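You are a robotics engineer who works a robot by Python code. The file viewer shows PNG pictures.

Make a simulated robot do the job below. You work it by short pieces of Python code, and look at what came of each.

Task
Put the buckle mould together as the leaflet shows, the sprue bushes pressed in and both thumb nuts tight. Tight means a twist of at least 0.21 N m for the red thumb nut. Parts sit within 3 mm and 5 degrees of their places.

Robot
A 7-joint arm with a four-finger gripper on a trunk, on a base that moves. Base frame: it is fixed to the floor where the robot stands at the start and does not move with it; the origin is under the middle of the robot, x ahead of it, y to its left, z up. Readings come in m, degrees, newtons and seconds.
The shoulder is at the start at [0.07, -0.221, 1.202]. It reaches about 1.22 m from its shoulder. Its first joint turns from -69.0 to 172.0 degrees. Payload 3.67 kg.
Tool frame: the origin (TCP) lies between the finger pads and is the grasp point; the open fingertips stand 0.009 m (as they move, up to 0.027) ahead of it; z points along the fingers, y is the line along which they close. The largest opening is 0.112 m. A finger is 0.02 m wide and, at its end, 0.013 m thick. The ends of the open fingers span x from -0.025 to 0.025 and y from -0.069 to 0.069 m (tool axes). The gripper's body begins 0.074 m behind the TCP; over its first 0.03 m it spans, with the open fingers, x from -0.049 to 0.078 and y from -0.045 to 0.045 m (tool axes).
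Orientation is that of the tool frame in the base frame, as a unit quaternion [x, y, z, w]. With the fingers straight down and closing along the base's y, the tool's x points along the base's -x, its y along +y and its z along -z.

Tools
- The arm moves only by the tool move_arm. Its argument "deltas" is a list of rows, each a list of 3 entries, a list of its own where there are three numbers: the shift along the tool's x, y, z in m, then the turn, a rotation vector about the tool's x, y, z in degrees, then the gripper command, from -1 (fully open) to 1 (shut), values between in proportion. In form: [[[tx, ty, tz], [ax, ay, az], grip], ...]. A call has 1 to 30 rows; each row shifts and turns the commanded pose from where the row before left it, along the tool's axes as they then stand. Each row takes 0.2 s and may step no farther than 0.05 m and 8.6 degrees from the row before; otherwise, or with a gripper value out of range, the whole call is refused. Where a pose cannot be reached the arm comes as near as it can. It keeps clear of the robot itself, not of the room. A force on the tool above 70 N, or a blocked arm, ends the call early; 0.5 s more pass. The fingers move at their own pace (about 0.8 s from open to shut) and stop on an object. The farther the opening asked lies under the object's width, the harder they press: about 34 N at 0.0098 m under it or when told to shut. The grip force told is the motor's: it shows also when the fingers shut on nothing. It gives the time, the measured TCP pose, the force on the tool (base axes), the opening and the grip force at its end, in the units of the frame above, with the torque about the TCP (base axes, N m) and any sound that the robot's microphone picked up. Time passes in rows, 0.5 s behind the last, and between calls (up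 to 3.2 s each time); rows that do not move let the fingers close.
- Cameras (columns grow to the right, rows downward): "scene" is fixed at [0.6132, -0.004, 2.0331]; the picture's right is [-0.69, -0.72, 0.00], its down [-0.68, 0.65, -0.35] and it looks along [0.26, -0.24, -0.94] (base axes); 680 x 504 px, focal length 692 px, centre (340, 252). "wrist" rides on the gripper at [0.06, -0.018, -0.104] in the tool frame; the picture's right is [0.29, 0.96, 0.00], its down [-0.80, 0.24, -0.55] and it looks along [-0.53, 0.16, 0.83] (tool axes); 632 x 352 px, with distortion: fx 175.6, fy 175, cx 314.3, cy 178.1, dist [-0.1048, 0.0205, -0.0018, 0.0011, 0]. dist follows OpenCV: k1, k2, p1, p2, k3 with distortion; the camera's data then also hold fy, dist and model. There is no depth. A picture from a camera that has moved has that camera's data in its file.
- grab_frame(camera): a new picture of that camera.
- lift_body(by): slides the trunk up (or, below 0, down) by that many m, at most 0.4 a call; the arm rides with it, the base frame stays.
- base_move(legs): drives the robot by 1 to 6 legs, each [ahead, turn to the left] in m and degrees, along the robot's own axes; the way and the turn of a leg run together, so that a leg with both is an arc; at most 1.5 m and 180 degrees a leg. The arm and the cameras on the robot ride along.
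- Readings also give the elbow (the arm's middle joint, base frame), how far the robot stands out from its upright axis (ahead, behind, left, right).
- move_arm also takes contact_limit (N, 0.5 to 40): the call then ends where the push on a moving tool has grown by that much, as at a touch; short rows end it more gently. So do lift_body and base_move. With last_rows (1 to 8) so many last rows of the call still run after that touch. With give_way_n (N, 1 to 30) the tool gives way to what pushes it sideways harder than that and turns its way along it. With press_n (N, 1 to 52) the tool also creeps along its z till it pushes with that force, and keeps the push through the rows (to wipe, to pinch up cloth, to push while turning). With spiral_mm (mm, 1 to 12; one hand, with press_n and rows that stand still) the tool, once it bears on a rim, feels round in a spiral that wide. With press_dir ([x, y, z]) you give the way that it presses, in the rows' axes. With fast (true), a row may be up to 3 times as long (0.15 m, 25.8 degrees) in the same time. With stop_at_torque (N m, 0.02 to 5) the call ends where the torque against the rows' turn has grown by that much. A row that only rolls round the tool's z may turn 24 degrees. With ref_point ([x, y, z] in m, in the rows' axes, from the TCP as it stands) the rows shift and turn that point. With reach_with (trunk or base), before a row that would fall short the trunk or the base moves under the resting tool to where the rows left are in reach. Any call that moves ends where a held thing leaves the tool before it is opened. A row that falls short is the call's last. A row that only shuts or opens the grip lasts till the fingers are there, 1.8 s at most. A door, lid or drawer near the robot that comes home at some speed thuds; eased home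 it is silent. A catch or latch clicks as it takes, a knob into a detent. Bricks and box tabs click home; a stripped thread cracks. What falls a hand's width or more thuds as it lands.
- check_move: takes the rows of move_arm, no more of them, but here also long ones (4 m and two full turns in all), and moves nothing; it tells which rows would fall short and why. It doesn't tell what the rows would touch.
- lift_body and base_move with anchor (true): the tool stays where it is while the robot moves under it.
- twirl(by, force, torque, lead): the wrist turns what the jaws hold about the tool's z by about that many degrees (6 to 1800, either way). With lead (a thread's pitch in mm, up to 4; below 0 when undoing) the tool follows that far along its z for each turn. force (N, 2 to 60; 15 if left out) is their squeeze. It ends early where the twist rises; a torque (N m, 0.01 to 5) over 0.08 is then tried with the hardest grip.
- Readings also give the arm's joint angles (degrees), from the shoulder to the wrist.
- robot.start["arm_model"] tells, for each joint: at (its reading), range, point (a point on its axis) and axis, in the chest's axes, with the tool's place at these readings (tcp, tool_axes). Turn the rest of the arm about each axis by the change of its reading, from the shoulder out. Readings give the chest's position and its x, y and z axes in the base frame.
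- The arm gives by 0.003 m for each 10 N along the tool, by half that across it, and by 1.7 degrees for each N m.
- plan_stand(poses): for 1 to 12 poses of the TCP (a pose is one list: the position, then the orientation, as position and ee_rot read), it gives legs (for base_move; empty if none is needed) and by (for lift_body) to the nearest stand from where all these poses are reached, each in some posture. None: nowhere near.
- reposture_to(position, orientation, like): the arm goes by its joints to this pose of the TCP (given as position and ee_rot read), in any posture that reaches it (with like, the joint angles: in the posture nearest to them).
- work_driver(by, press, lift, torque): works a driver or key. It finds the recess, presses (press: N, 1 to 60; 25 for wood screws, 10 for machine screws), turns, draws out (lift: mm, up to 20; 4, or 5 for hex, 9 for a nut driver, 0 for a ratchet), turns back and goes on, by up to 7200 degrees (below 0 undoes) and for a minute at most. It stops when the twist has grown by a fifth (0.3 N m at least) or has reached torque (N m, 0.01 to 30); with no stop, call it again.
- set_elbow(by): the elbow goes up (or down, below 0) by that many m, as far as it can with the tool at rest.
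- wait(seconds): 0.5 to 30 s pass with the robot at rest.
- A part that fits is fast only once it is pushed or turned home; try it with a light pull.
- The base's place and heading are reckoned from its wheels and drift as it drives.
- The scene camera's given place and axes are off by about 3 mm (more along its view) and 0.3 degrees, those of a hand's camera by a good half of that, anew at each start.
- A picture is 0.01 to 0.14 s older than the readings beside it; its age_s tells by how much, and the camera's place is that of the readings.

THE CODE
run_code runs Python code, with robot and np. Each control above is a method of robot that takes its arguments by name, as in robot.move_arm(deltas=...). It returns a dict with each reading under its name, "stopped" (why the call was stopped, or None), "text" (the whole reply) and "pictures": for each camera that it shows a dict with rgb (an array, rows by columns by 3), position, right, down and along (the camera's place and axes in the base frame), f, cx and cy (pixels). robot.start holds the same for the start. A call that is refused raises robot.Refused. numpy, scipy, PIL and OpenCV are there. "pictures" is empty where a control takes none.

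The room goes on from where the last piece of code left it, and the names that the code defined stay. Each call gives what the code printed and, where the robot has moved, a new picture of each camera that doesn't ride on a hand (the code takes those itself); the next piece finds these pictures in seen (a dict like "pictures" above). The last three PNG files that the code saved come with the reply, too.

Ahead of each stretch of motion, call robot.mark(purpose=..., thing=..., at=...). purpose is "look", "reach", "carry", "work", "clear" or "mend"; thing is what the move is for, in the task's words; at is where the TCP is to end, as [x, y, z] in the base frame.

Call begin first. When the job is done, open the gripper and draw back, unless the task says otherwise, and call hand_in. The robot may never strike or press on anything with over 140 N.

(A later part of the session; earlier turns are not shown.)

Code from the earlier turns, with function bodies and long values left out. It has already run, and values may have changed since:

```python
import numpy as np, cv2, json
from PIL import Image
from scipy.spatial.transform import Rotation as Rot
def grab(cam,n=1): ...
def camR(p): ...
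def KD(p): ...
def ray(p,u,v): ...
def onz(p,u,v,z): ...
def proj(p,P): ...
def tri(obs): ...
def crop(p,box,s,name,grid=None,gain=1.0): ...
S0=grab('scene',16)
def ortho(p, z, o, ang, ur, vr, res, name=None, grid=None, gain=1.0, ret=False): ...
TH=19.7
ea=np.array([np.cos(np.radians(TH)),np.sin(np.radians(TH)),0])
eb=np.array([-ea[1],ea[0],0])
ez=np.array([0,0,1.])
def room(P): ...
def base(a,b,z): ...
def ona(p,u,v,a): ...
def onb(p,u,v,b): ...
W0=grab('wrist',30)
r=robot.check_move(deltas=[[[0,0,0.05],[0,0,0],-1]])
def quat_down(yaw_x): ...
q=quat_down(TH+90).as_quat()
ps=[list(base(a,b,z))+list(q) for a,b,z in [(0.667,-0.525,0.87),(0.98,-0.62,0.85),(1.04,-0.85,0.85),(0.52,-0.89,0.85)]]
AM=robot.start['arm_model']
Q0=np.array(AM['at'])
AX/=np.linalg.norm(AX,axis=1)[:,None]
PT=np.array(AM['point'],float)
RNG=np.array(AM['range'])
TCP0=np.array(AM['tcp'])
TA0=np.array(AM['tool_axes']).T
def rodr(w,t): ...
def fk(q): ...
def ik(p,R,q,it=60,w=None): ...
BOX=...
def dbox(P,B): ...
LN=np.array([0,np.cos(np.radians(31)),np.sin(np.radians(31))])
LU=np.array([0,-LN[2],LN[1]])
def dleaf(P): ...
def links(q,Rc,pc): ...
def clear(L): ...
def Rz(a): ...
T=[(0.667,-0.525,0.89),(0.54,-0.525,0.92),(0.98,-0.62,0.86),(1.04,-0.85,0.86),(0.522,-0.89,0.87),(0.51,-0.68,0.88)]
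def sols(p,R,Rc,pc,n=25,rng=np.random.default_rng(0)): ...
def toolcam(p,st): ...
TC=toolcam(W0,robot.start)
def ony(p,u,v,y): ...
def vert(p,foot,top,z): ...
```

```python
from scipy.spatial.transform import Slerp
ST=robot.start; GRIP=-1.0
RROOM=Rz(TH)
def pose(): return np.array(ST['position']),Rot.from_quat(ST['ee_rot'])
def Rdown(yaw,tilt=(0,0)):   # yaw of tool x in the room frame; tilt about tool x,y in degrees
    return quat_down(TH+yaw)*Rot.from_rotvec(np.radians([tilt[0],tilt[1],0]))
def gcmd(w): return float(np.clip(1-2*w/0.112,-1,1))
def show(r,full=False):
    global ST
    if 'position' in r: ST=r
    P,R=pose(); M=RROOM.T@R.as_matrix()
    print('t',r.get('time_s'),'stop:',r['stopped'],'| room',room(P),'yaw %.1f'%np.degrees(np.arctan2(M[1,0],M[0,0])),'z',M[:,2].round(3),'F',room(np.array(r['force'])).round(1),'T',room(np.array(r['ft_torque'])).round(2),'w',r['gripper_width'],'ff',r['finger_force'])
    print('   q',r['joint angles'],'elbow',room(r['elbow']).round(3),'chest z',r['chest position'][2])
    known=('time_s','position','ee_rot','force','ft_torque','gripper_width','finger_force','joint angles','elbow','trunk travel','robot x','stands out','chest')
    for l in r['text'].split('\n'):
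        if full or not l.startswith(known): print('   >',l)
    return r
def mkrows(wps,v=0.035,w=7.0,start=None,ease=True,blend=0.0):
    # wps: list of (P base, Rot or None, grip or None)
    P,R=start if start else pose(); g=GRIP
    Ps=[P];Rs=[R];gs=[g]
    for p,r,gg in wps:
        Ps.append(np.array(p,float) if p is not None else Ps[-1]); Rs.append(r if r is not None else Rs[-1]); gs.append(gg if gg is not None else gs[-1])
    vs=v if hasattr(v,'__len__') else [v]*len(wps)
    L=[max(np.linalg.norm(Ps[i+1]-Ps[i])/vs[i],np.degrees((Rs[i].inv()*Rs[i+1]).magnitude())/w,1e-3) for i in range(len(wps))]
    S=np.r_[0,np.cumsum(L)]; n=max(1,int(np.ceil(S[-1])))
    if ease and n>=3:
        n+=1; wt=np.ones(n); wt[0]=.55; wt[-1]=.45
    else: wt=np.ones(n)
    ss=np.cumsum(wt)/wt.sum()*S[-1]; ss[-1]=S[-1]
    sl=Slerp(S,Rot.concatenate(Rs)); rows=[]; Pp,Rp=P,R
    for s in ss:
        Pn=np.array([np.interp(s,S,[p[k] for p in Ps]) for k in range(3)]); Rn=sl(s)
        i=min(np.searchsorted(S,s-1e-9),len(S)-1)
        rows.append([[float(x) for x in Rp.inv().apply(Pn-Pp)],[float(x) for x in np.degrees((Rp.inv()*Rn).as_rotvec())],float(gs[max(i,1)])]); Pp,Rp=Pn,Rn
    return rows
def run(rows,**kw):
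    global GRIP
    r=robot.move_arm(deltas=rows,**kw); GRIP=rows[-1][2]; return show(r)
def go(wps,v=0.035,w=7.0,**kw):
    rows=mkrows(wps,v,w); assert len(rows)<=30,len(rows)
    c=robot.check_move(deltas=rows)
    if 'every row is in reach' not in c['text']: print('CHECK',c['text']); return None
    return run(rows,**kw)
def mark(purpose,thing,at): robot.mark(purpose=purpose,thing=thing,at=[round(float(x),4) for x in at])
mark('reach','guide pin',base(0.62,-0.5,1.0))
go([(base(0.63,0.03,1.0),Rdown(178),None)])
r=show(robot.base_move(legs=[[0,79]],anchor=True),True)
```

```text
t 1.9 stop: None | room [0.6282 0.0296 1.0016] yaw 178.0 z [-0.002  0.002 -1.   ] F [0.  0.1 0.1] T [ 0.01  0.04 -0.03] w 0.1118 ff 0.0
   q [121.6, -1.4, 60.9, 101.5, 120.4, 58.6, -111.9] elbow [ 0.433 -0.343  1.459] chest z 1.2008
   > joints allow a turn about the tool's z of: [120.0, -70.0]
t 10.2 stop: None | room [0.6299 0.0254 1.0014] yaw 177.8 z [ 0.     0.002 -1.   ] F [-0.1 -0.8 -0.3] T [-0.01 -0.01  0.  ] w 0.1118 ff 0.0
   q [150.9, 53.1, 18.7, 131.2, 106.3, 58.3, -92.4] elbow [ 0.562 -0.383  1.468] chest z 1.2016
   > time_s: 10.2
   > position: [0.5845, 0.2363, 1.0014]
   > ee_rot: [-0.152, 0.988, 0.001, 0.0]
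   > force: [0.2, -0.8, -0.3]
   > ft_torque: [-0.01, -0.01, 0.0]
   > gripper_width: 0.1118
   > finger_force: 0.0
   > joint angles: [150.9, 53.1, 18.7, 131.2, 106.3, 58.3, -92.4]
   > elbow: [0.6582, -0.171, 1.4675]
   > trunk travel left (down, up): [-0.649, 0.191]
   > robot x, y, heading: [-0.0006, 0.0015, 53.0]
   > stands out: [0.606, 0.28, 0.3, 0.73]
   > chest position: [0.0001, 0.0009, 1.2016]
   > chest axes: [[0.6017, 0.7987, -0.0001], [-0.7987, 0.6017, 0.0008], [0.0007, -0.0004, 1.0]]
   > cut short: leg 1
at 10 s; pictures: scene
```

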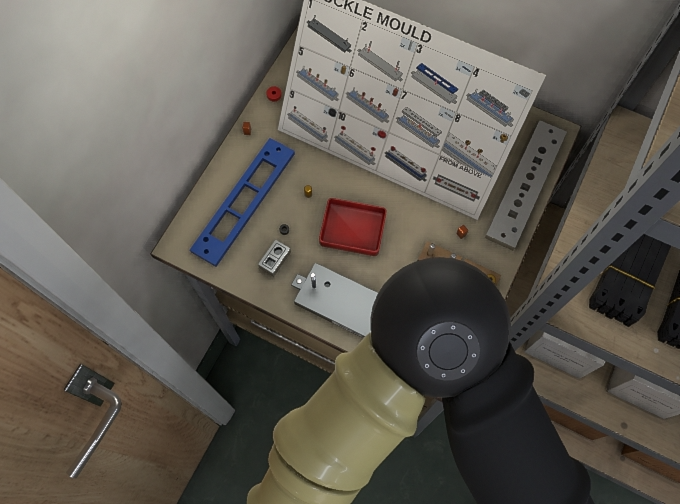

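```python
def chest(st=None):
    st=st or ST; return np.array(st['chest axes']).T,np.array(st['chest position'])
def swivel(q):
    P,Rm,pts,axs=fk(q); s,e,w=pts[1],pts[3],pts[5]; n=(w-s)/np.linalg.norm(w-s)
    up=np.array([0,0,1.])-n*n[2]; up/=np.linalg.norm(up); rt=np.cross(n,up); return np.degrees(np.arctan2((e-s)@rt,(e-s)@up))
q1=np.array([121.6,-1.4,60.9,101.5,120.4,58.6,-111.9]); q2=np.array(ST['joint angles'])
def track(q,P1,R1,n=30):
    P0,R0,_,_=fk(q); sl=Slerp([0,1],Rot.from_matrix([R0,R1]))
    for s in np.linspace(0,1,n)[1:]: q,e=ik(P0+s*(P1-P0),sl(s).as_matrix(),q)
    return q
P1,R1,_,_=fk(q1); qq=track(Q0,P1,R1); print(qq.round(1),q1,swivel(Q0),swivel(qq),swivel(q1))
qq=q1
for h in np.linspace(0,52.7,30): qq,e=ik(Rz(-h)@P1,Rz(-h)@R1,qq)
print(qq.round(1),q2,swivel(qq),swivel(q2))
Rc,pc=chest(); print(Rc@fk(q2)[0]+pc,ST['position'])
W1=grab('wrist',8); W1['st']=ST; crop(W1,(0,0,632,352),2.5,'a.png',None,1.3)
```

```text
[ 121.8   -1.5   60.7  101.5  120.6   58.4 -112. ] [ 121.6   -1.4   60.9  101.5  120.4   58.6 -111.9] 42.30829459013017 47.34384874958745 47.58472171924107
[149.7  52.7  20.2 130.8 106.7  58.6 -92.5] [150.9  53.1  18.7 131.2 106.3  58.3 -92.4] 55.083404221094355 54.937433115419694
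[0.5839 0.2365 1.0015] [0.5845, 0.2363, 1.0014]
at 10 s; pictures: a.png
```

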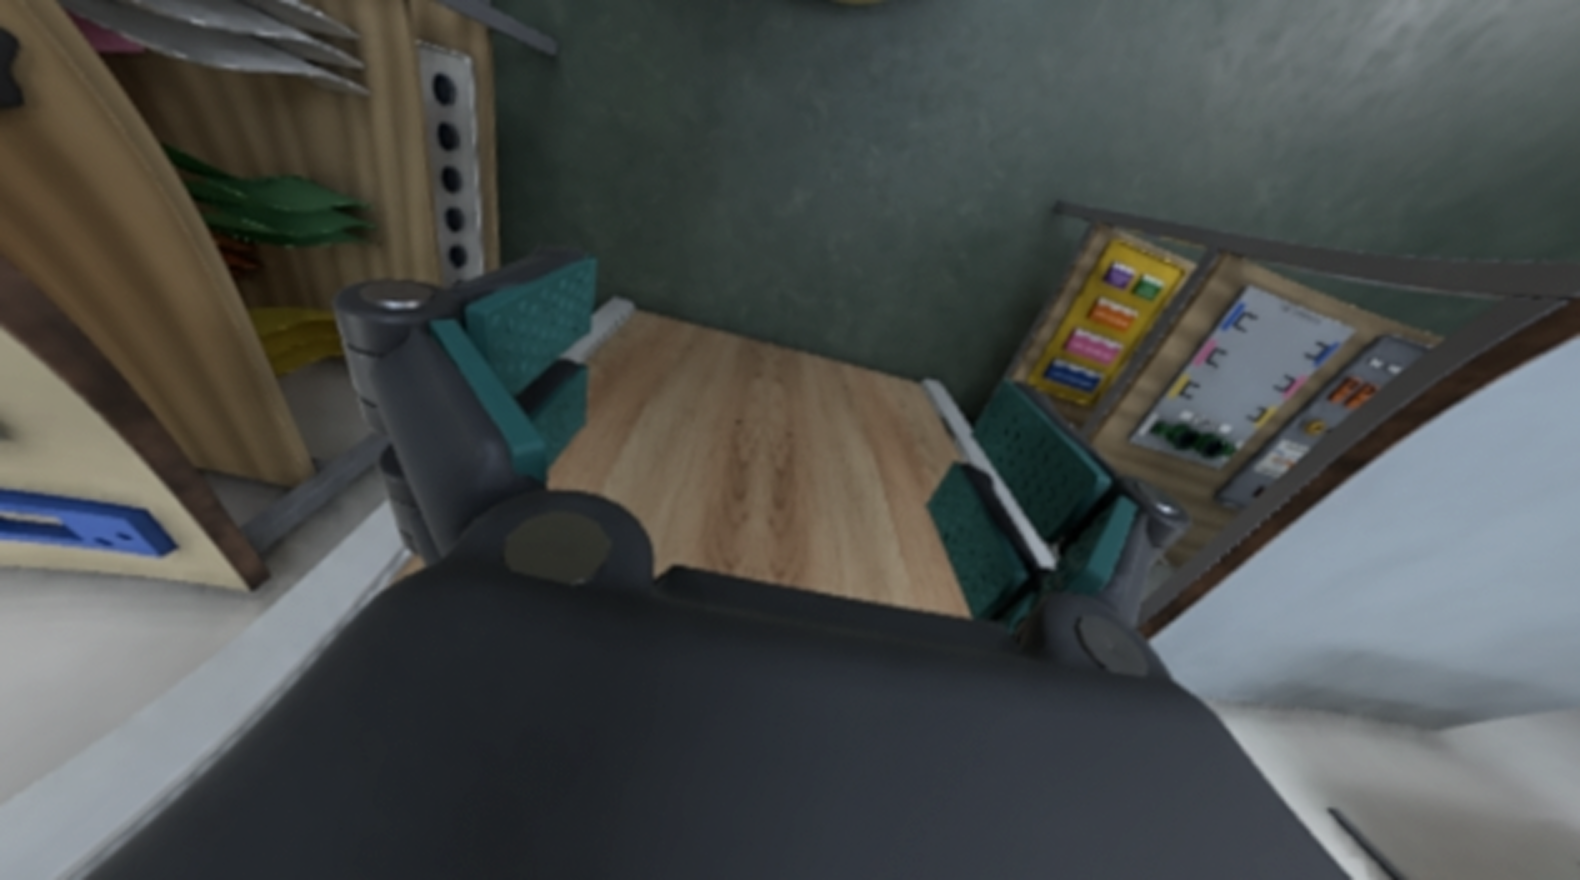

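```python
def ik_sw(p,R,q,sw):
    q,e=ik(p,R,q)
    for i in range(200):
        d=sw-swivel(q)
        if abs(d)<0.5: break
        P,Rm,pts,axs=fk(q); J=np.r_[np.cross(axs,P-pts).T,axs.T]; n=np.linalg.svd(J)[2][-1]
        g=(swivel(q+0.1*n)-swivel(q))/0.1; q,e=ik(p,R,np.clip(q+n*np.clip(d/g,-3,3),RNG[:,0],RNG[:,1]))
    return q,e
def Rr(yaw,tilt=(0,0)): return RROOM.T@Rdown(yaw,tilt).as_matrix()
def simjob(stand,q,seq,zc=1.202):
    a,b,h=stand; Rc=Rz(h); pc=np.array([a,b,zc])
    for n,t,R in seq:
        P0,R0,_,_=fk(q); P1=Rc.T@(np.array(t)-pc); sl=Slerp([0,1],Rot.from_matrix([R0,Rc.T@R])); em=0; cm=(9,'')
        for s in np.linspace(0,1,15)[1:]:
            q,e=ik(P0+s*(P1-P0),sl(s).as_matrix(),q); em=max(em,e); cm=min(cm,clear(links(q,Rc,pc)[:-5]))
        print('%-8s'%n,q.round(),'sw %.0f err %.3f clear %.3f %s'%(swivel(q),em,*cm),(Rc@fk(q)[2][3]+pc).round(2))
    return q
seq=[('a',(0.62,-0.55,1.05),Rr(0)),('look',(0.72,-0.99,1.2),Rr(-90,(0,40))),('b',(0.63,-0.7,1.05),Rr(0)),('pin',(0.63,-0.68,0.91),Rr(0)),('holeL',(0.77,-0.54,0.91),Rr(0)),('pin',(0.59,-0.68,0.91),Rr(0)),('holeR',(0.56,-0.54,0.91),Rr(0)),
('frame',(0.98,-0.62,0.87),Rr(90)),('mid',(0.665,-0.53,0.89),Rr(0)),('cu',(1.05,-0.755,0.88),Rr(0)),('mid',(0.665,-0.53,0.89),Rr(0)),('top',(0.522,-0.89,0.87),Rr(-90)),('mid',(0.665,-0.53,0.9),Rr(0)),('bush',(0.51,-0.68,0.88),Rr(0)),('mid',(0.665,-0.53,0.9),Rr(0)),('nut',(1.04,-0.85,0.87),Rr(0,(-25,0))),('stud',(0.54,-0.53,0.93),Rr(0))]
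for stand,sw in [((0.63,0.14,-35),0),((0.63,0.14,-35),-15),((0.65,0.12,-45),-15)]:
    print(stand,sw)
    q,e=ik_sw(np.array([0.36,-0.55,-0.2]),Rz(-stand[2])@Rr(45),q2,sw); print(q.round(1),e)
    simjob(stand,q,seq)
```

```text
(0.63, 0.14, -35) 0
[ 167.5   21.   -44.8  136.6  164.    20.3 -113.3] 5.1868405129191945e-05
a        [170.  20. -44. 132. 164.  29. -68.] sw 7 err 0.009 clear 0.183 rack [ 0.54 -0.31  1.67]
look     [149.  24. -38.  82. 164.  20.  25.] sw -2 err 0.017 clear 0.145 rack [ 0.64 -0.42  1.59]
b        [170.  35. -38. 111. 150.  42. -58.] sw 20 err 0.001 clear 0.085 rack [ 0.46 -0.4   1.61]
pin      [157.  40. -36. 114. 146.  27. -54.] sw 15 err 0.000 clear 0.102 rack [ 0.5  -0.47  1.55]
holeL    [149.  24. -22. 127. 152.  16. -39.] sw 8 err 0.000 clear 0.118 rack [ 0.65 -0.42  1.58]
pin      [161.  42. -41. 114. 145.  27. -57.] sw 15 err 0.000 clear 0.076 rack [ 0.47 -0.46  1.55]
holeR    [163.  34. -48. 133. 142.  12. -54.] sw 8 err 0.000 clear 0.079 rack [ 0.5  -0.42  1.59]
frame    [ 130.   37.   10.  101.  126.   40. -101.] sw 32 err 0.000 clear 0.130 wallL [ 0.67 -0.53  1.45]
mid      [152.  29. -33. 133. 143.  10. -42.] sw 6 err 0.000 clear 0.153 wallL [ 0.6  -0.44  1.58]
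cu       [121.  26.   3.  75. 157.  46. -40.] sw 16 err 0.000 clear 0.060 wallL [ 0.78 -0.51  1.41]
mid      [152.  30. -33. 133. 142.  10. -41.] sw 6 err 0.000 clear 0.088 wallL [ 0.59 -0.44  1.58]
top      [143.  52. -35.  79. 164.  42.   8.] sw 11 err 0.000 clear 0.048 rack [ 0.48 -0.55  1.43]
mid      [156.  32. -33. 133. 128.  14. -28.] sw 11 err 0.000 clear 0.047 rack [ 0.56 -0.44  1.58]
bush     [170.  49. -50. 114. 133.  28. -55.] sw 20 err 0.000 clear 0.010 rack [ 0.39 -0.46  1.51]
mid      [155.  31. -33. 133. 135.  13. -34.] sw 9 err 0.000 clear 0.018 rack [ 0.57 -0.44  1.58]
nut      [118.  18.  -8.  75. 143.  26. -24.] sw 1 err 0.000 clear 0.070 wallL [ 0.84 -0.48  1.4 ]
stud     [170.  34. -52. 135. 133.  16. -48.] sw 12 err 0.000 clear 0.106 wallL [ 0.46 -0.39  1.61]
(0.63, 0.14, -35) -15
[ 167.5   21.   -44.8  136.6  164.    20.3 -113.3] 5.1868405129191945e-05
a        [170.  20. -44. 132. 164.  29. -68.] sw 7 err 0.009 clear 0.183 rack [ 0.54 -0.31  1.67]
look     [149.  24. -38.  82. 164.  20.  25.] sw -2 err 0.017 clear 0.145 rack [ 0.64 -0.42  1.59]
b        [170.  35. -38. 111. 150.  42. -58.] sw 20 err 0.001 clear 0.085 rack [ 0.46 -0.4   1.61]
pin      [157.  40. -36. 114. 146.  27. -54.] sw 15 err 0.000 clear 0.102 rack [ 0.5  -0.47  1.55]
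holeL    [149.  24. -22. 127. 152.  16. -39.] sw 8 err 0.000 clear 0.118 rack [ 0.65 -0.42  1.58]
pin      [161.  42. -41. 114. 145.  27. -57.] sw 15 err 0.000 clear 0.076 rack [ 0.47 -0.46  1.55]
holeR    [163.  34. -48. 133. 142.  12. -54.] sw 8 err 0.000 clear 0.079 rack [ 0.5  -0.42  1.59]
frame    [ 130.   37.   10.  101.  126.   40. -101.] sw 32 err 0.000 clear 0.130 wallL [ 0.67 -0.53  1.45]
mid      [152.  29. -33. 133. 143.  10. -42.] sw 6 err 0.000 clear 0.153 wallL [ 0.6  -0.44  1.58]
cu       [121.  26.   3.  75. 157.  46. -40.] sw 16 err 0.000 clear 0.060 wallL [ 0.78 -0.51  1.41]
mid      [152.  30. -33. 133. 142.  10. -41.] sw 6 err 0.000 clear 0.088 wallL [ 0.59 -0.44  1.58]
top      [143.  52. -35.  79. 164.  42.   8.] sw 11 err 0.000 clear 0.048 rack [ 0.48 -0.55  1.43]
mid      [156.  32. -33. 133. 128.  14. -28.] sw 11 err 0.000 clear 0.047 rack [ 0.56 -0.44  1.58]
bush     [170.  49. -50. 114. 133.  28. -55.] sw 20 err 0.000 clear 0.010 rack [ 0.39 -0.46  1.51]
mid      [155.  31. -33. 133. 135.  13. -34.] sw 9 err 0.000 clear 0.018 rack [ 0.57 -0.44  1.58]
nut      [118.  18.  -8.  75. 143.  26. -24.] sw 1 err 0.000 clear 0.070 wallL [ 0.84 -0.48  1.4 ]
stud     [170.  34. -52. 135. 133.  16. -48.] sw 12 err 0.000 clear 0.106 wallL [ 0.46 -0.39  1.61]
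(0.65, 0.12, -45) -15
[ 167.5   21.   -44.8  136.6  164.    20.3 -123.3] 5.1868891330209766e-05
a        [167.  17. -31. 132. 164.  29. -65.] sw 8 err 0.000 clear 0.105 rack [ 0.52 -0.31  1.67]
look     [145.  17. -28.  83. 164.  21.  27.] sw -3 err 0.000 clear 0.141 rack [ 0.64 -0.43  1.59]
b        [168.  42. -19. 112. 134.  49. -44.] sw 33 err 0.000 clear 0.054 rack [ 0.37 -0.42  1.57]
pin      [154.  44. -19. 114. 127.  34. -38.] sw 26 err 0.000 clear 0.047 rack [ 0.42 -0.48  1.52]
holeL    [146.  25.  -7. 127. 129.  22. -17.] sw 17 err 0.000 clear 0.060 rack [ 0.59 -0.45  1.57]
pin      [158.  45. -24. 115. 126.  34. -40.] sw 27 err 0.000 clear 0.030 rack [ 0.39 -0.47  1.52]
holeR    [161.  35. -34. 134. 119.  18. -31.] sw 16 err 0.000 clear 0.035 rack [ 0.43 -0.43  1.58]
frame    [123.  33.  26. 100. 118.  45. -96.] sw 39 err 0.000 clear 0.107 rack [ 0.63 -0.55  1.42]
mid      [149.  30. -19. 133. 119.  16. -17.] sw 14 err 0.000 clear 0.139 rack [ 0.54 -0.46  1.57]
cu       [116.  24.  21.  73. 141.  51. -30.] sw 29 err 0.000 clear 0.060 wallL [ 0.72 -0.54  1.38]
mid      [150.  30. -19. 133. 117.  16. -16.] sw 15 err 0.000 clear 0.088 wallL [ 0.53 -0.46  1.57]
top      [136.  48. -19.  80. 155.  43.  15.] sw 17 err 0.000 clear 0.013 rack [ 0.45 -0.55  1.42]
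mid      [151.  31. -19. 133. 118.  18. -17.] sw 16 err 0.000 clear 0.013 rack [ 0.52 -0.45  1.57]
bush     [164.  51. -33. 115. 121.  33. -44.] sw 29 err 0.000 clear 0.000 rack [ 0.33 -0.46  1.49]
mid      [152.  31. -19. 133. 118.  18. -16.] sw 16 err 0.000 clear 0.003 rack [ 0.52 -0.45  1.57]
nut      [116.  15.   6.  74. 126.  32. -13.] sw 12 err 0.000 clear 0.070 wallL [ 0.78 -0.51  1.39]
stud     [169.  38. -38. 136. 115.  23. -30.] sw 21 err 0.000 clear 0.102 rack [ 0.38 -0.4   1.59]
at 10 s; pictures: none, as the robot has not moved
```

```python
seq=[('pin',(0.63,-0.68,0.91),Rr(0)),('holeL',(0.77,-0.54,0.91),Rr(0)),('pin',(0.59,-0.68,0.91),Rr(0)),('holeR',(0.56,-0.54,0.96),Rr(0)),
('frame',(0.98,-0.62,0.87),Rr(90)),('mid',(0.665,-0.53,0.95),Rr(0)),('cu',(1.05,-0.755,0.88),Rr(90)),('mid',(0.665,-0.53,0.89),Rr(0)),('top',(0.522,-0.89,0.87),Rr(-90)),('mid',(0.665,-0.53,0.9),Rr(0)),('bush',(0.51,-0.68,0.88),Rr(0)),('mid',(0.665,-0.53,0.9),Rr(0)),('nut',(1.04,-0.85,0.87),Rr(0,(-25,0))),('stud',(0.54,-0.53,0.95),Rr(0))]
def flip(q): q=np.array(q,float); q[4]-=180; q[5]*=-1; q[6]=(q[6]+360)%360-180; return q
def evalst(stand,zc,sw,br,verbose=False):
    a,b,h=stand; Rc=Rz(h); pc=np.array([a,b,zc])
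    q=np.array([150,35,-20,115,135,25,-45.]); q=flip(q) if br else q
    q,e=ik_sw(Rc.T@(np.array(seq[0][1])-pc),Rc.T@seq[0][2],q,sw); q0=q.copy()
    if verbose: print(q.round()); return simjob(stand,q,seq,zc)
    em=0;cm=9;qs=[]
    for n,t,R in seq:
        P0,R0,_,_=fk(q); P1=Rc.T@(np.array(t)-pc); sl=Slerp([0,1],Rot.from_matrix([R0,Rc.T@R]))
        for s in np.linspace(0,1,7)[1:]:
            q,e=ik(P0+s*(P1-P0),sl(s).as_matrix(),q,15); em=max(em,e); cm=min(cm,dbox(links(q,Rc,pc)[:-8],BOX['rack']).min()); qs.append(q)
    qs=np.array(qs); print(stand,zc,sw,br,'err %.3f clear %.3f'%(em,cm),'j1max %.0f j2min %.0f j4 %.0f..%.0f j5 %.0f..%.0f |j6|min %.0f j7 %.0f..%.0f'%(qs[:,0].max(),qs[:,1].min(),qs[:,3].min(),qs[:,3].max(),qs[:,4].min(),qs[:,4].max(),np.abs(qs[:,5]).min(),qs[:,6].min(),qs[:,6].max()))
for stand in [(0.65,0.24,-25),(0.65,0.24,-35),(0.65,0.18,-30),(0.65,0.18,-40),(0.65,0.24,-50)]:
    for zc in (1.2,1.3):
        for sw,br in ((0,0),(-15,1)):
            evalst(stand,zc,sw,br)
```

```text
(0.65, 0.24, -25) 1.2 0 0 err 0.033 clear 0.064 j1max 170 j2min 30 j4 58..123 j5 137..164 |j6|min 17 j7 -130..2
(0.65, 0.24, -25) 1.2 -15 1 err 0.000 clear 0.105 j1max 158 j2min 17 j4 58..123 j5 -1..49 |j6|min 17 j7 30..152
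(0.65, 0.24, -25) 1.3 0 0 err 0.011 clear 0.048 j1max 170 j2min 33 j4 53..121 j5 129..164 |j6|min 10 j7 -129..1
(0.65, 0.24, -25) 1.3 -15 1 err 0.000 clear 0.104 j1max 153 j2min 18 j4 53..121 j5 3..53 |j6|min 9 j7 28..152
(0.65, 0.24, -35) 1.2 0 0 err 0.015 clear 0.022 j1max 170 j2min 28 j4 56..122 j5 129..164 |j6|min 21 j7 -130..4
(0.65, 0.24, -35) 1.2 -15 1 err 0.000 clear 0.100 j1max 151 j2min 7 j4 56..122 j5 -1..49 |j6|min 19 j7 31..155
(0.65, 0.24, -35) 1.3 0 0 err 0.000 clear 0.011 j1max 170 j2min 30 j4 51..120 j5 118..164 |j6|min 12 j7 -131..4
(0.65, 0.24, -35) 1.3 -15 1 err 0.000 clear 0.101 j1max 144 j2min 8 j4 51..120 j5 2..53 |j6|min 11 j7 30..155
(0.65, 0.18, -30) 1.2 0 0 err 0.019 clear 0.044 j1max 170 j2min 21 j4 72..130 j5 130..164 |j6|min 13 j7 -123..4
(0.65, 0.18, -30) 1.2 -15 1 err 0.000 clear 0.105 j1max 156 j2min 6 j4 72..130 j5 3..54 |j6|min 13 j7 31..145
(0.65, 0.18, -30) 1.3 0 0 err 0.001 clear 0.015 j1max 170 j2min 27 j4 68..128 j5 125..164 |j6|min 3 j7 -122..4
(0.65, 0.18, -30) 1.3 -15 1 err 0.000 clear 0.106 j1max 152 j2min 5 j4 68..128 j5 10..63 |j6|min 3 j7 25..144
(0.65, 0.18, -40) 1.2 0 0 err 0.012 clear 0.004 j1max 170 j2min 21 j4 67..129 j5 125..164 |j6|min 16 j7 -123..7
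(0.65, 0.18, -40) 1.2 -15 1 err 0.000 clear 0.099 j1max 151 j2min -4 j4 67..129 j5 1..52 |j6|min 14 j7 33..149
(0.65, 0.18, -40) 1.3 0 0 err 0.000 clear 0.005 j1max 159 j2min 20 j4 62..127 j5 119..164 |j6|min 5 j7 -123..7
(0.65, 0.18, -40) 1.3 -15 1 err 0.000 clear 0.102 j1max 144 j2min -4 j4 62..127 j5 8..59 |j6|min 5 j7 29..148
(0.65, 0.24, -50) 1.2 0 0 err 0.000 clear 0.017 j1max 164 j2min 14 j4 42..119 j5 123..164 |j6|min 24 j7 -133..7
(0.65, 0.24, -50) 1.2 -15 1 err 0.000 clear 0.093 j1max 144 j2min -6 j4 42..119 j5 -3..45 |j6|min 22 j7 34..162
(0.65, 0.24, -50) 1.3 0 0 err 0.000 clear 0.005 j1max 150 j2min 13 j4 33..117 j5 119..164 |j6|min 16 j7 -135..6
(0.65, 0.24, -50) 1.3 -15 1 err 0.000 clear 0.094 j1max 135 j2min -6 j4 33..117 j5 -1..49 |j6|min 14 j7 33..163
at 10 s; pictures: none, as the robot has not moved
```

```python
print('handle',room(ona(S0,88,385,0.975)),room(ona(S0,73,474,0.92)),room(ona(S0,116,402,0.92)))
Rc,pc=chest(); Rcr=RROOM.T@Rc; pcr=room(pc)
pt=np.array([0.30,-0.58,-0.17]); Rt=Rz(30)@Rr(150)
qf,e=ik_sw(pt,Rt,np.array([155,25,-60,125,20,-15,-40.]),-15); print(qf.round(1),e,swivel(qf))
for s in np.linspace(0,1,9):
    q=q2+s*(qf-q2); P,Rm,pts,_=fk(q); print((Rcr@P+pcr).round(2),(Rcr@Rm[:,2]).round(2),(Rcr@pts[3]+pcr).round(2),clear(links(q,Rcr,pcr)))
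def drive(a,b,h,legs):
    out=[]
    for d,t in legs:
        for i in range(20):
            h+=t/40; a+=d/20*np.cos(np.radians(h)); b+=d/20*np.sin(np.radians(h)); h+=t/40; out.append((a,b,h))
    return out
legs=[[0,14.7],[0.167,0],[0.427*np.radians(78),-78]]
tr=drive(pcr[0],pcr[1],33.3,legs)
for a,b,h in tr[19::5]:
    print(np.round([a,b,h],3),(Rz(h)@pt+[a,b,1.2]).round(2),clear(links(qf,Rz(h),np.array([a,b,1.2]))))
# other table
print(room(onz(W0,414,70.5,0)),room(onz(W1,422,82.5,0)))
print(room(tri([(W0,471,231),(W1,459,253)])[0]))
```

```text
handle [ 0.975  -0.2036  1.0411] [ 0.92   -0.0948  1.0556] [ 0.92   -0.2015  1.0582]
[157.8   8.9 -59.9 137.9  33.8 -27.3 -89.9] 3.325050389668983e-07 -14.87282975496505
[0.63 0.03 1.  ] [-0.  0. -1.] [ 0.56 -0.39  1.47] (np.float64(0.23790585220696056), 'rack')
[0.65 0.   0.96] [ 0.1  -0.   -0.99] [ 0.56 -0.35  1.5 ] (np.float64(0.2620396056076602), 'handle')
[ 0.67 -0.03  0.93] [ 0.18  0.   -0.98] [ 0.55 -0.32  1.53] (np.float64(0.2467420085048618), 'handle')
[ 0.68 -0.07  0.92] [ 0.23  0.01 -0.97] [ 0.53 -0.29  1.56] (np.float64(0.2401187677555633), 'handle')
[ 0.68 -0.12  0.92] [ 0.24  0.02 -0.97] [ 0.52 -0.26  1.58] (np.float64(0.2405051250857232), 'handle')
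[ 0.67 -0.17  0.93] [ 0.22  0.03 -0.97] [ 0.5  -0.23  1.61] (np.float64(0.24862164717647328), 'handle')
[ 0.65 -0.22  0.95] [ 0.17  0.03 -0.99] [ 0.47 -0.19  1.63] (np.float64(0.26572838726405656), 'handle')
[ 0.62 -0.27  0.99] [ 0.09  0.01 -1.  ] [ 0.45 -0.16  1.65] (np.float64(0.2939217171485262), 'handle')
[ 0.57 -0.32  1.03] [-0.  0. -1.] [ 0.42 -0.12  1.67] (np.float64(0.3001771257346882), 'rack')
[ 0.     0.001 48.   ] [ 0.63 -0.16  1.03] (np.float64(0.26802607284685587), 'handle')
[ 0.028  0.032 48.   ] [ 0.66 -0.13  1.03] (np.float64(0.24011158238695957), 'handle')
[ 0.056  0.063 48.   ] [ 0.69 -0.1   1.03] (np.float64(0.2122028065849433), 'handle')
[ 0.084  0.094 48.   ] [ 0.72 -0.07  1.03] (np.float64(0.1843023415591335), 'handle')
[ 0.112  0.125 48.   ] [ 0.74 -0.04  1.03] (np.float64(0.15671924587566333), 'handle')
[ 0.226  0.214 28.5  ] [ 0.77 -0.15  1.03] (np.float64(0.13423562339981004), 'handle')
[0.363 0.261 9.   ] [ 0.75 -0.26  1.03] (np.float64(0.15131930633940416), 'handle')
[  0.507   0.259 -10.5  ] [ 0.7  -0.37  1.03] (np.float64(0.23427711649328292), 'handle')
[  0.643   0.209 -30.   ] [ 0.61 -0.44  1.03] (np.float64(0.2266458267441294), 'rack')
[0.472 0.639 0.   ] [0.4741 0.6359 0.    ]
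[0.8775 0.4929 0.8757]
at 10 s; pictures: none, as the robot has not moved
```

```python
pt=np.array([0.30,-0.62,-0.17])
qf,e=ik_sw(pt,Rt,qf,-15); print(qf.round(1))
Pw=Rc@pt+pc; Rw=Rot.from_matrix(Rc@Rt)
mark('reach','guide pin',base(0.60,-0.49,1.03))
r=show(robot.reposture_to(position=[float(x) for x in Pw],orientation=[float(x) for x in Rw.as_quat()],like=[float(x) for x in qf]),True)
print(swivel(np.array(ST['joint angles'])))
W2=grab('wrist',8); W2['st']=ST; crop(W2,(0,0,632,352),2.5,'a.png',None,1.3)
for p,uv in ((W0,(526,160)),(W0,(570,93)),(W1,(540,177)),(W1,(500,215))):
    print([room(onz(p,*uv,z)).round(3) for z in (0.75,0.8,0.85)])
```

```text
[156.8  11.7 -62.2 133.5  32.4 -29.2 -90.7]
t 14.2 stop: None | room [ 0.5916 -0.353   1.0311] yaw -146.5 z [ 0.004  0.002 -1.   ] F [ 0.2 -0.2  1.1] T [-0.01 -0.02 -0.01] w 0.1118 ff 0.1
   q [156.3, 11.4, -62.4, 133.6, 33.9, -29.5, -92.3] elbow [ 0.435 -0.143  1.655] chest z 1.2018
   > time_s: 14.2
   > position: [0.676, -0.1329, 1.0311]
   > ee_rot: [-0.448, 0.894, 0.001, 0.002]
   > force: [0.3, -0.1, 1.1]
   > ft_torque: [0.0, -0.02, -0.01]
   > gripper_width: 0.1118
   > finger_force: 0.1
   > joint angles: [156.3, 11.4, -62.4, 133.6, 33.9, -29.5, -92.3]
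   > elbow: [0.4582, 0.012, 1.6554]
   > trunk travel left (down, up): [-0.649, 0.191]
   > robot x, y, heading: [-0.0007, 0.0015, 53.0]
   > stands out: [0.377, 0.28, 0.3, 0.698]
   > chest position: [-0.0002, 0.0012, 1.2018]
   > chest axes: [[0.602, 0.7985, -0.0002], [-0.7985, 0.602, 0.0004], [0.0004, -0.0001, 1.0]]
-15.899896925336785
[array([0.715, 0.733, 0.75 ]), array([0.686, 0.658, 0.8  ]), array([0.656, 0.582, 0.85 ])]
[array([0.51 , 0.709, 0.75 ]), array([0.501, 0.637, 0.8  ]), array([0.493, 0.564, 0.85 ])]
[array([0.639, 0.678, 0.75 ]), array([0.63 , 0.583, 0.8  ]), array([0.62 , 0.489, 0.85 ])]
[array([0.789, 0.689, 0.75 ]), array([0.758, 0.593, 0.8  ]), array([0.727, 0.497, 0.85 ])]
at 14 s; pictures: scene, a.png
```

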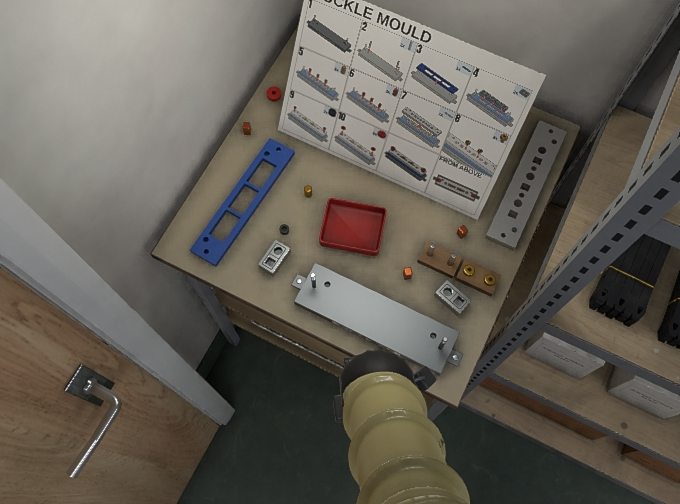

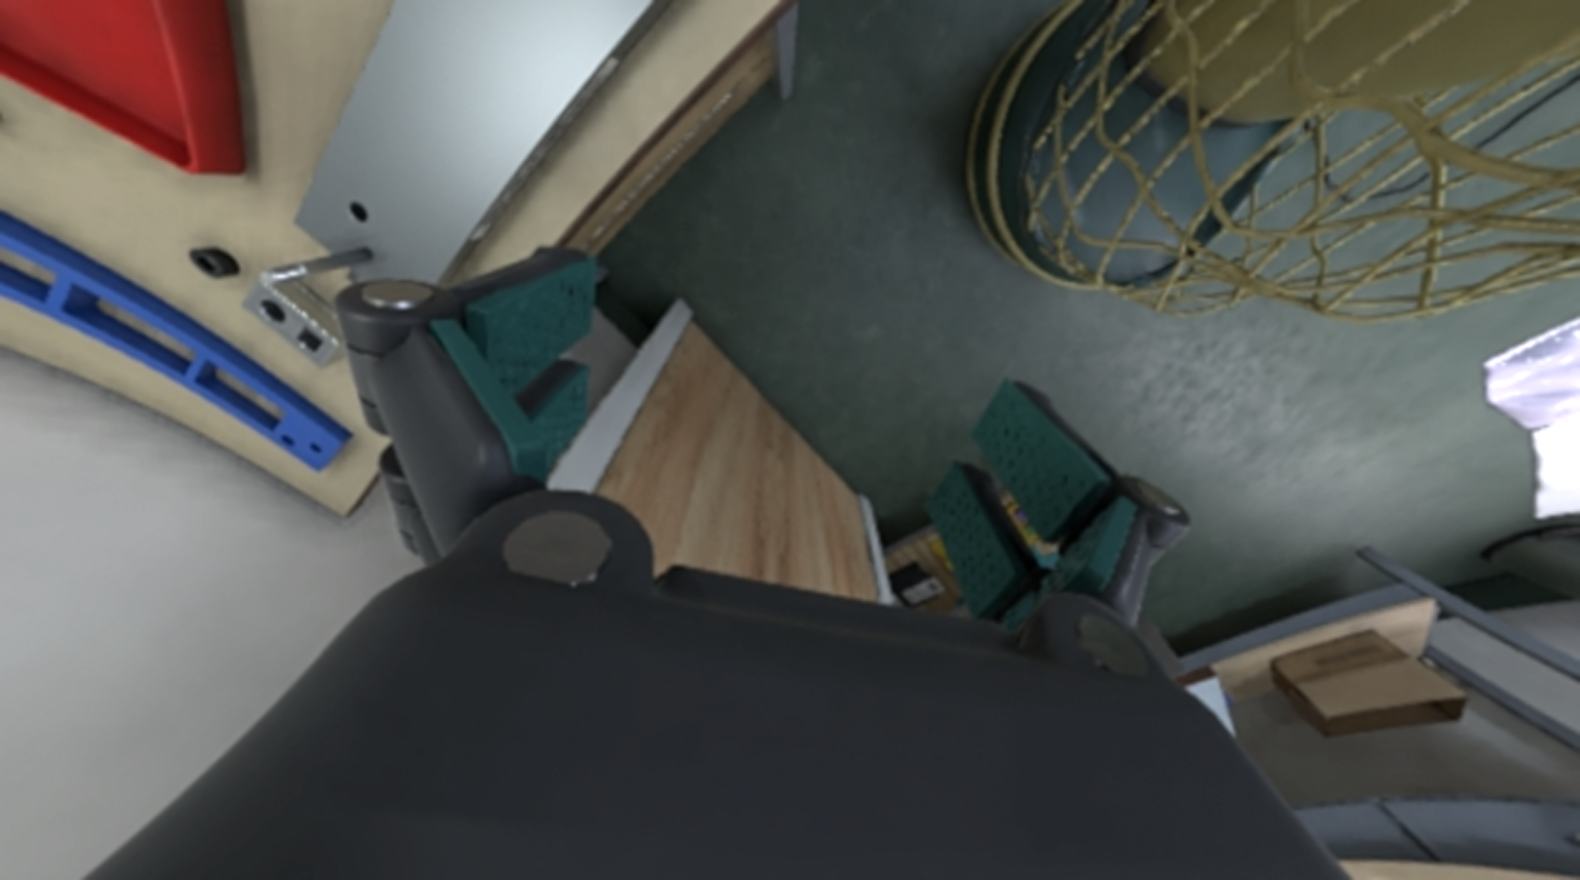

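```python
def wallview(p,b,ar=(0.2,1.2),zr=(0,1.1),res=0.002):
    A,Z=np.meshgrid(np.arange(ar[1],ar[0],-res),np.arange(zr[1],zr[0],-res))
    P=(A[...,None]*ea+b*eb+Z[...,None]*ez).reshape(-1,3); X=(P-p['position'])@camR(p); uv=proj(p,P)
    uv[(X[:,2]<0.01)|(np.hypot(X[:,0],X[:,1])>2.7*X[:,2])]=-10; uv=uv.reshape(A.shape+(2,)).astype(np.float32)
    a=cv2.remap(p['rgb'],uv[...,0],uv[...,1],cv2.INTER_CUBIC)
    for z in np.arange(0,1.1,0.1): cv2.putText(a,'%.1f'%z,(2,int((zr[1]-z)/res)+4),0,.45,(255,255,0),1); cv2.line(a,(30,int((zr[1]-z)/res)),(45,int((zr[1]-z)/res)),(255,255,0),1)
    return a
Image.fromarray(np.hstack([wallview(p,0.63) for p in (W0,W1,W2)])).save('a.png')
print(room(W0['position']),room(W1['position']),room(W2['position']))
```

```text
[0.4315 0.0144 1.2268] [0.5691 0.0087 1.1048] [ 0.5527 -0.4019  1.1353]
at 14 s; pictures: a.png
```

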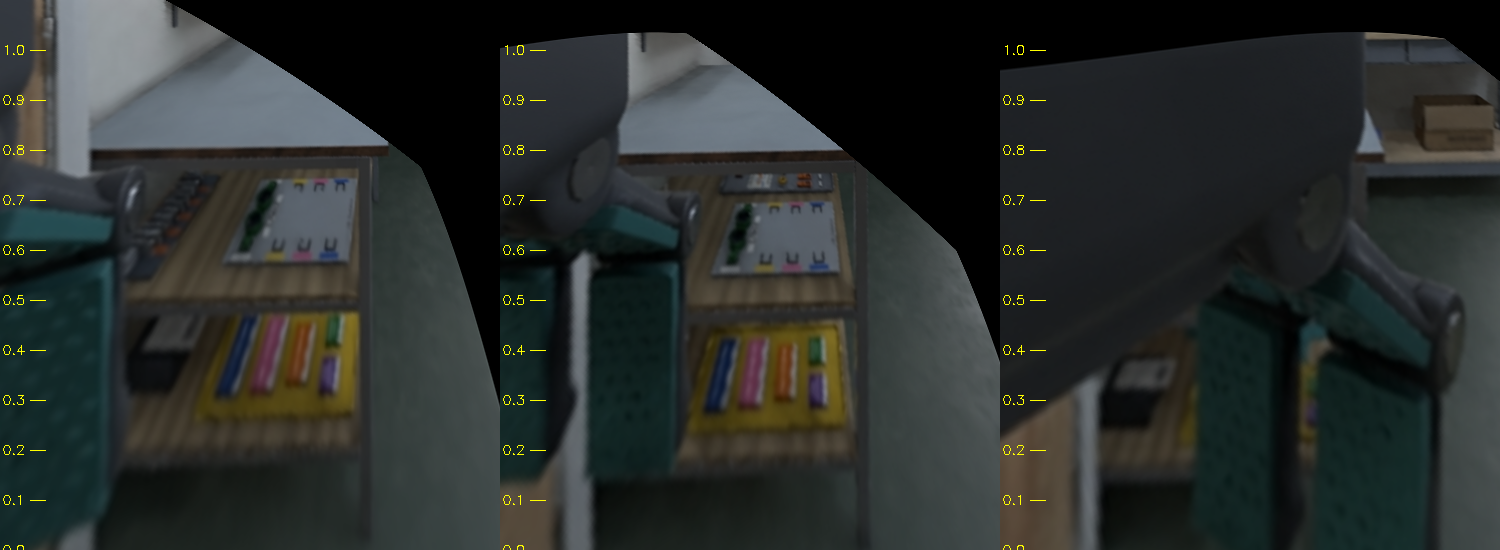

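```python
r=show(robot.base_move(legs=[[0,12.7],[0.161,0],[float(0.433*np.radians(76)),-76]]),True)
print(room(ST['chest position']),ST['robot x, y, heading'][2]-TH)
WV=[]
def wp(n=12,name='a.png',s=2.5,gain=1.2):
    p=grab('wrist',n); p['st']=ST; WV.append(p); print('view',len(WV)-1)
    if name: crop(p,(0,0,632,352),s,name,20,gain)
    return p
p=wp()
```

```text
t 20.2 stop: None | room [ 0.5975 -0.5005  1.031 ] yaw 150.3 z [-0.002  0.001 -1.   ] F [-0.7  0.7  0. ] T [-0.   -0.01  0.01] w 0.1118 ff 0.0
   q [156.0, 11.3, -62.3, 133.5, 33.9, -29.7, -91.7] elbow [ 0.715 -0.265  1.655] chest z 1.2019
   > time_s: 20.2
   > position: [0.7313, -0.2698, 1.031]
   > ee_rot: [0.087, 0.996, 0.0, -0.001]
   > force: [-0.9, 0.4, 0.0]
   > ft_torque: [0.0, -0.01, 0.01]
   > gripper_width: 0.1118
   > finger_force: 0.0
   > joint angles: [156.0, 11.3, -62.3, 133.5, 33.9, -29.7, -91.7]
   > elbow: [0.762, -0.0082, 1.6548]
   > trunk travel left (down, up): [-0.65, 0.19]
   > robot x, y, heading: [0.5418, 0.3937, -9.8]
   > stands out: [0.379, 0.28, 0.3, 0.698]
   > chest position: [0.5395, 0.392, 1.2019]
   > chest axes: [[0.9855, -0.1695, -0.0001], [0.1695, 0.9855, 0.0005], [0.0, -0.0005, 1.0]]
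   > cut short: leg 3
[0.6401 0.1872 1.2019] -29.5
view 0
at 20 s; pictures: scene, a.png
```

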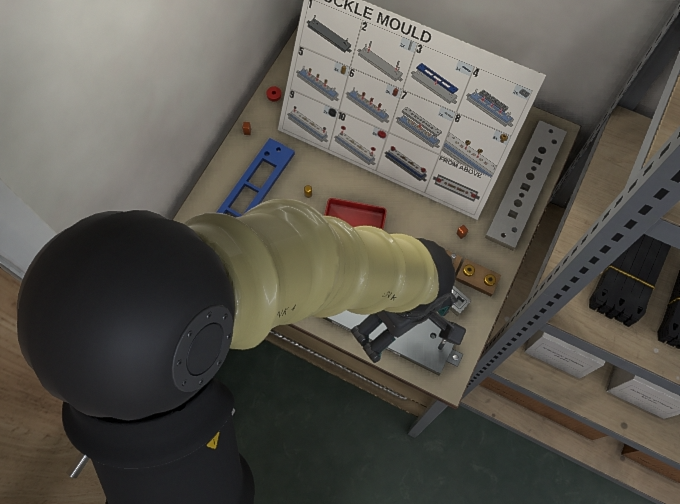

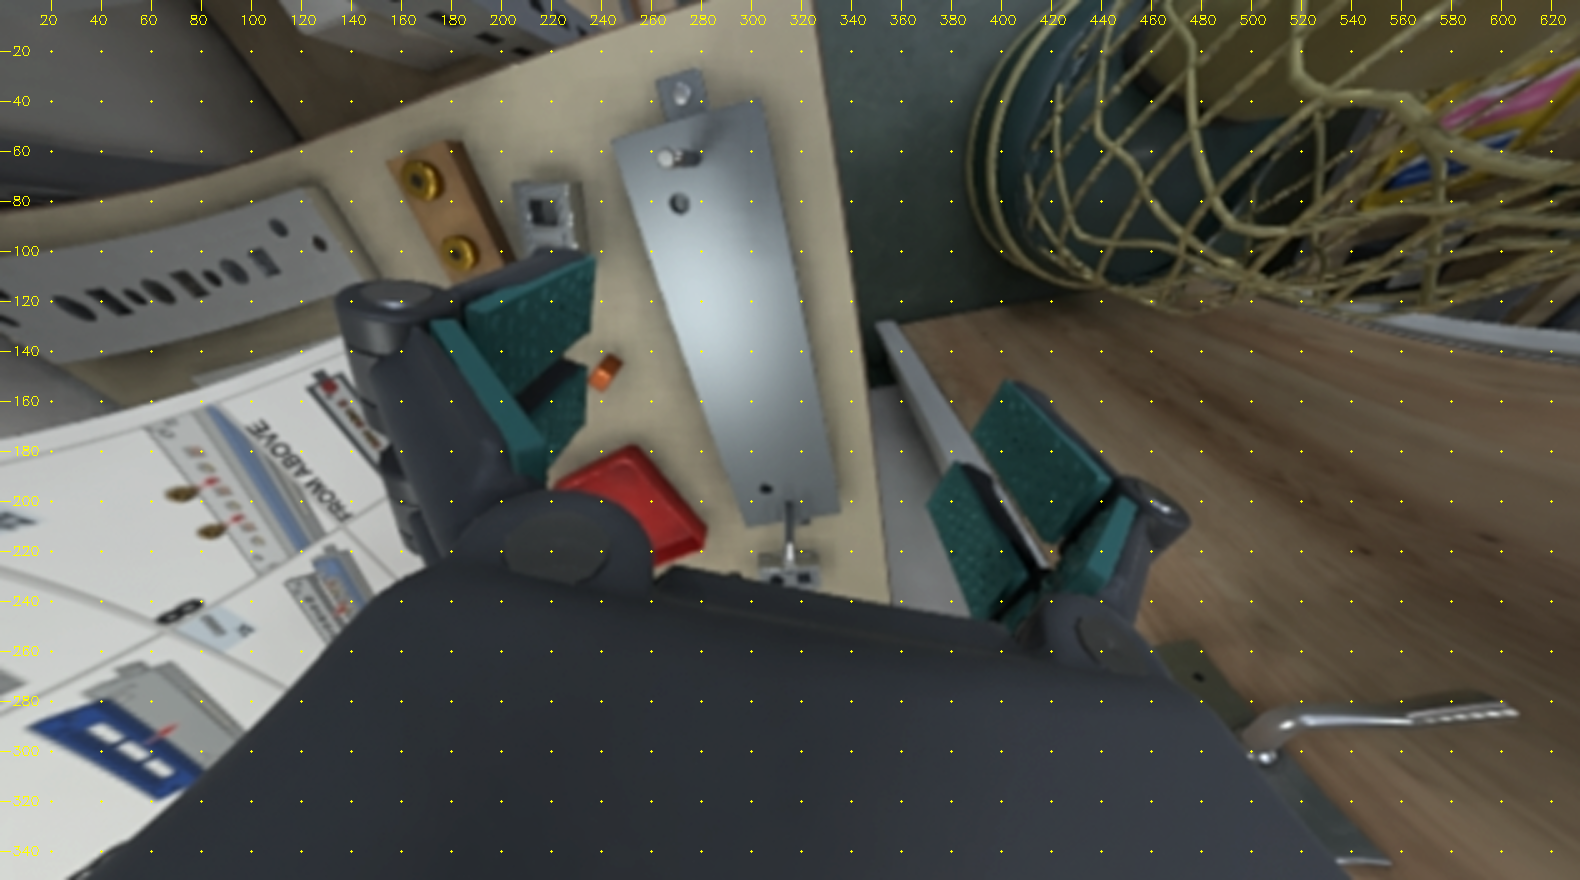

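```python
p=WV[0]
for n,uv,z in [('holeR',(271.3,80.7),.858),('holeL',(305.8,195),.858),('bushR',(166.5,71.5),.864),('bushL',(181.5,101),.864)]:
    print(n,room(onz(p,*uv,z)))
print(room(onz(S0,490,278.7,.864)),room(onz(S0,468.8,269.2,.864)))
def camof(P,R): return room(P+R.apply(TC['position'])),room(R.apply(TC['along']))
def Rlean(yaw,da=0,db=0):   # lean the finger direction by da, db degrees toward room +a, +b
    return Rot.from_rotvec(np.radians(db)*ea-np.radians(da)*eb)*Rdown(yaw)
def simrows(rows,q=None,verbose=True):
    q=np.array(ST['joint angles']) if q is None else q; Rc,pc=chest(); P,R=pose(); Rcr=RROOM.T@Rc; pcr=room(pc); cm=(9,''); em=0; cr=9; dq=0
    for d,w,g in rows:
        P=P+R.apply(d); R=R*Rot.from_rotvec(np.radians(w)); qn,e=ik(Rc.T@(P-pc),Rc.T@R.as_matrix(),q); em=max(em,e); dq=max(dq,np.abs(qn-q).max()); q=qn
        L=links(q,Rcr,pcr); cm=min(cm,clear(L[:-5])); cr=min(cr,dbox(L,BOX['rack']).min())
    if verbose: print('sim',len(rows),'rows q',q.round(),'sw %.0f err %.3f dq %.0f clear %.3f %s rack %.3f'%(swivel(q),em,dq,*cm,cr),(Rcr@fk(q)[2][3]+pcr).round(2))
    return q
PL=base(0.60,-0.99,1.17); RL=Rlean(205,0,-25)
print(camof(PL,RL),room(PL-RL.apply([0,0,0.2215])))
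wps=[(base(0.62,-0.78,1.16),Rlean(182,0,-15),None),(PL,RL,None)]
rows=mkrows(wps); simrows(rows); print(robot.check_move(deltas=rows)['text'])
ortho(p,0.84,(0,0),TH+180,(-1.15,-0.40),(0.40,1.12),0.0006,'a.png',0.05,1.3);
```

```text
holeR [ 0.5409 -0.5482  0.858 ]
holeL [ 0.7532 -0.5514  0.858 ]
bushR [ 0.4885 -0.6898  0.864 ]
bushL [ 0.5303 -0.691   0.864 ]
[ 0.5127 -0.6804  0.864 ] [ 0.5534 -0.68    0.864 ]
(array([ 0.5532, -0.982 ,  1.282 ]), array([ 0.4138, -0.0173, -0.9102])) [ 0.6    -0.8964  1.3707]
sim 16 rows q [ 147.   36.  -55.   67.   12.  -42. -122.] sw -9 err 0.000 dq 6 clear 0.160 rack rack 0.160 [ 0.63 -0.44  1.53]
every row is in reach
at 20 s; pictures: scene, a.png
```

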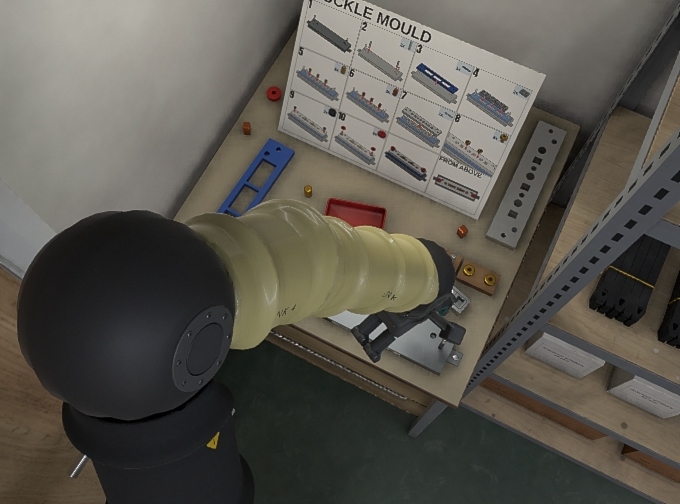

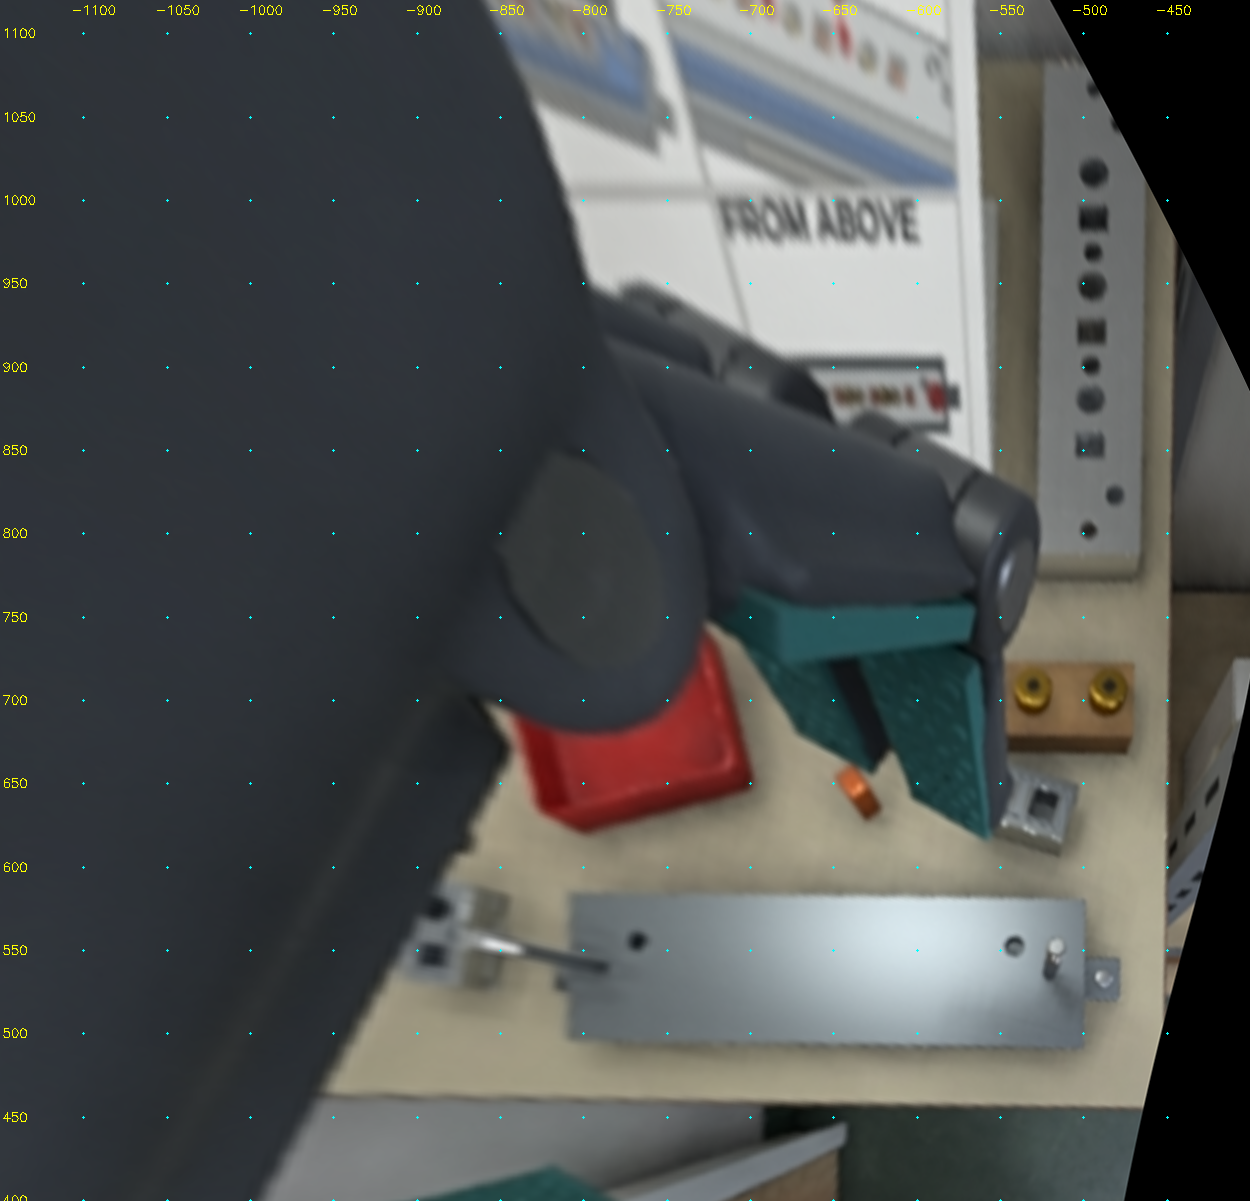

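```python
mark('look','parts behind the leaflet',base(0.585,-0.99,1.17))
go([(base(0.60,-0.72,1.14),Rlean(175,0,-12),None),(base(0.59,-0.86,1.18),Rlean(192,0,-20),None)])
p=wp()
```

```text
t 24.0 stop: None | room [ 0.5901 -0.8578  1.1792] yaw -169.1 z [-0.002 -0.343 -0.939] F [-0.3 -0.4 -0.5] T [-0.01  0.03  0.  ] w 0.1118 ff 0.1
   q [155.7, 25.3, -60.4, 89.0, 15.8, -38.2, -113.4] elbow [ 0.646 -0.361  1.612] chest z 1.202
   > joints allow a turn about the tool's z of: [320.0, -80.0]
view 1
at 24 s; pictures: scene, a.png
```

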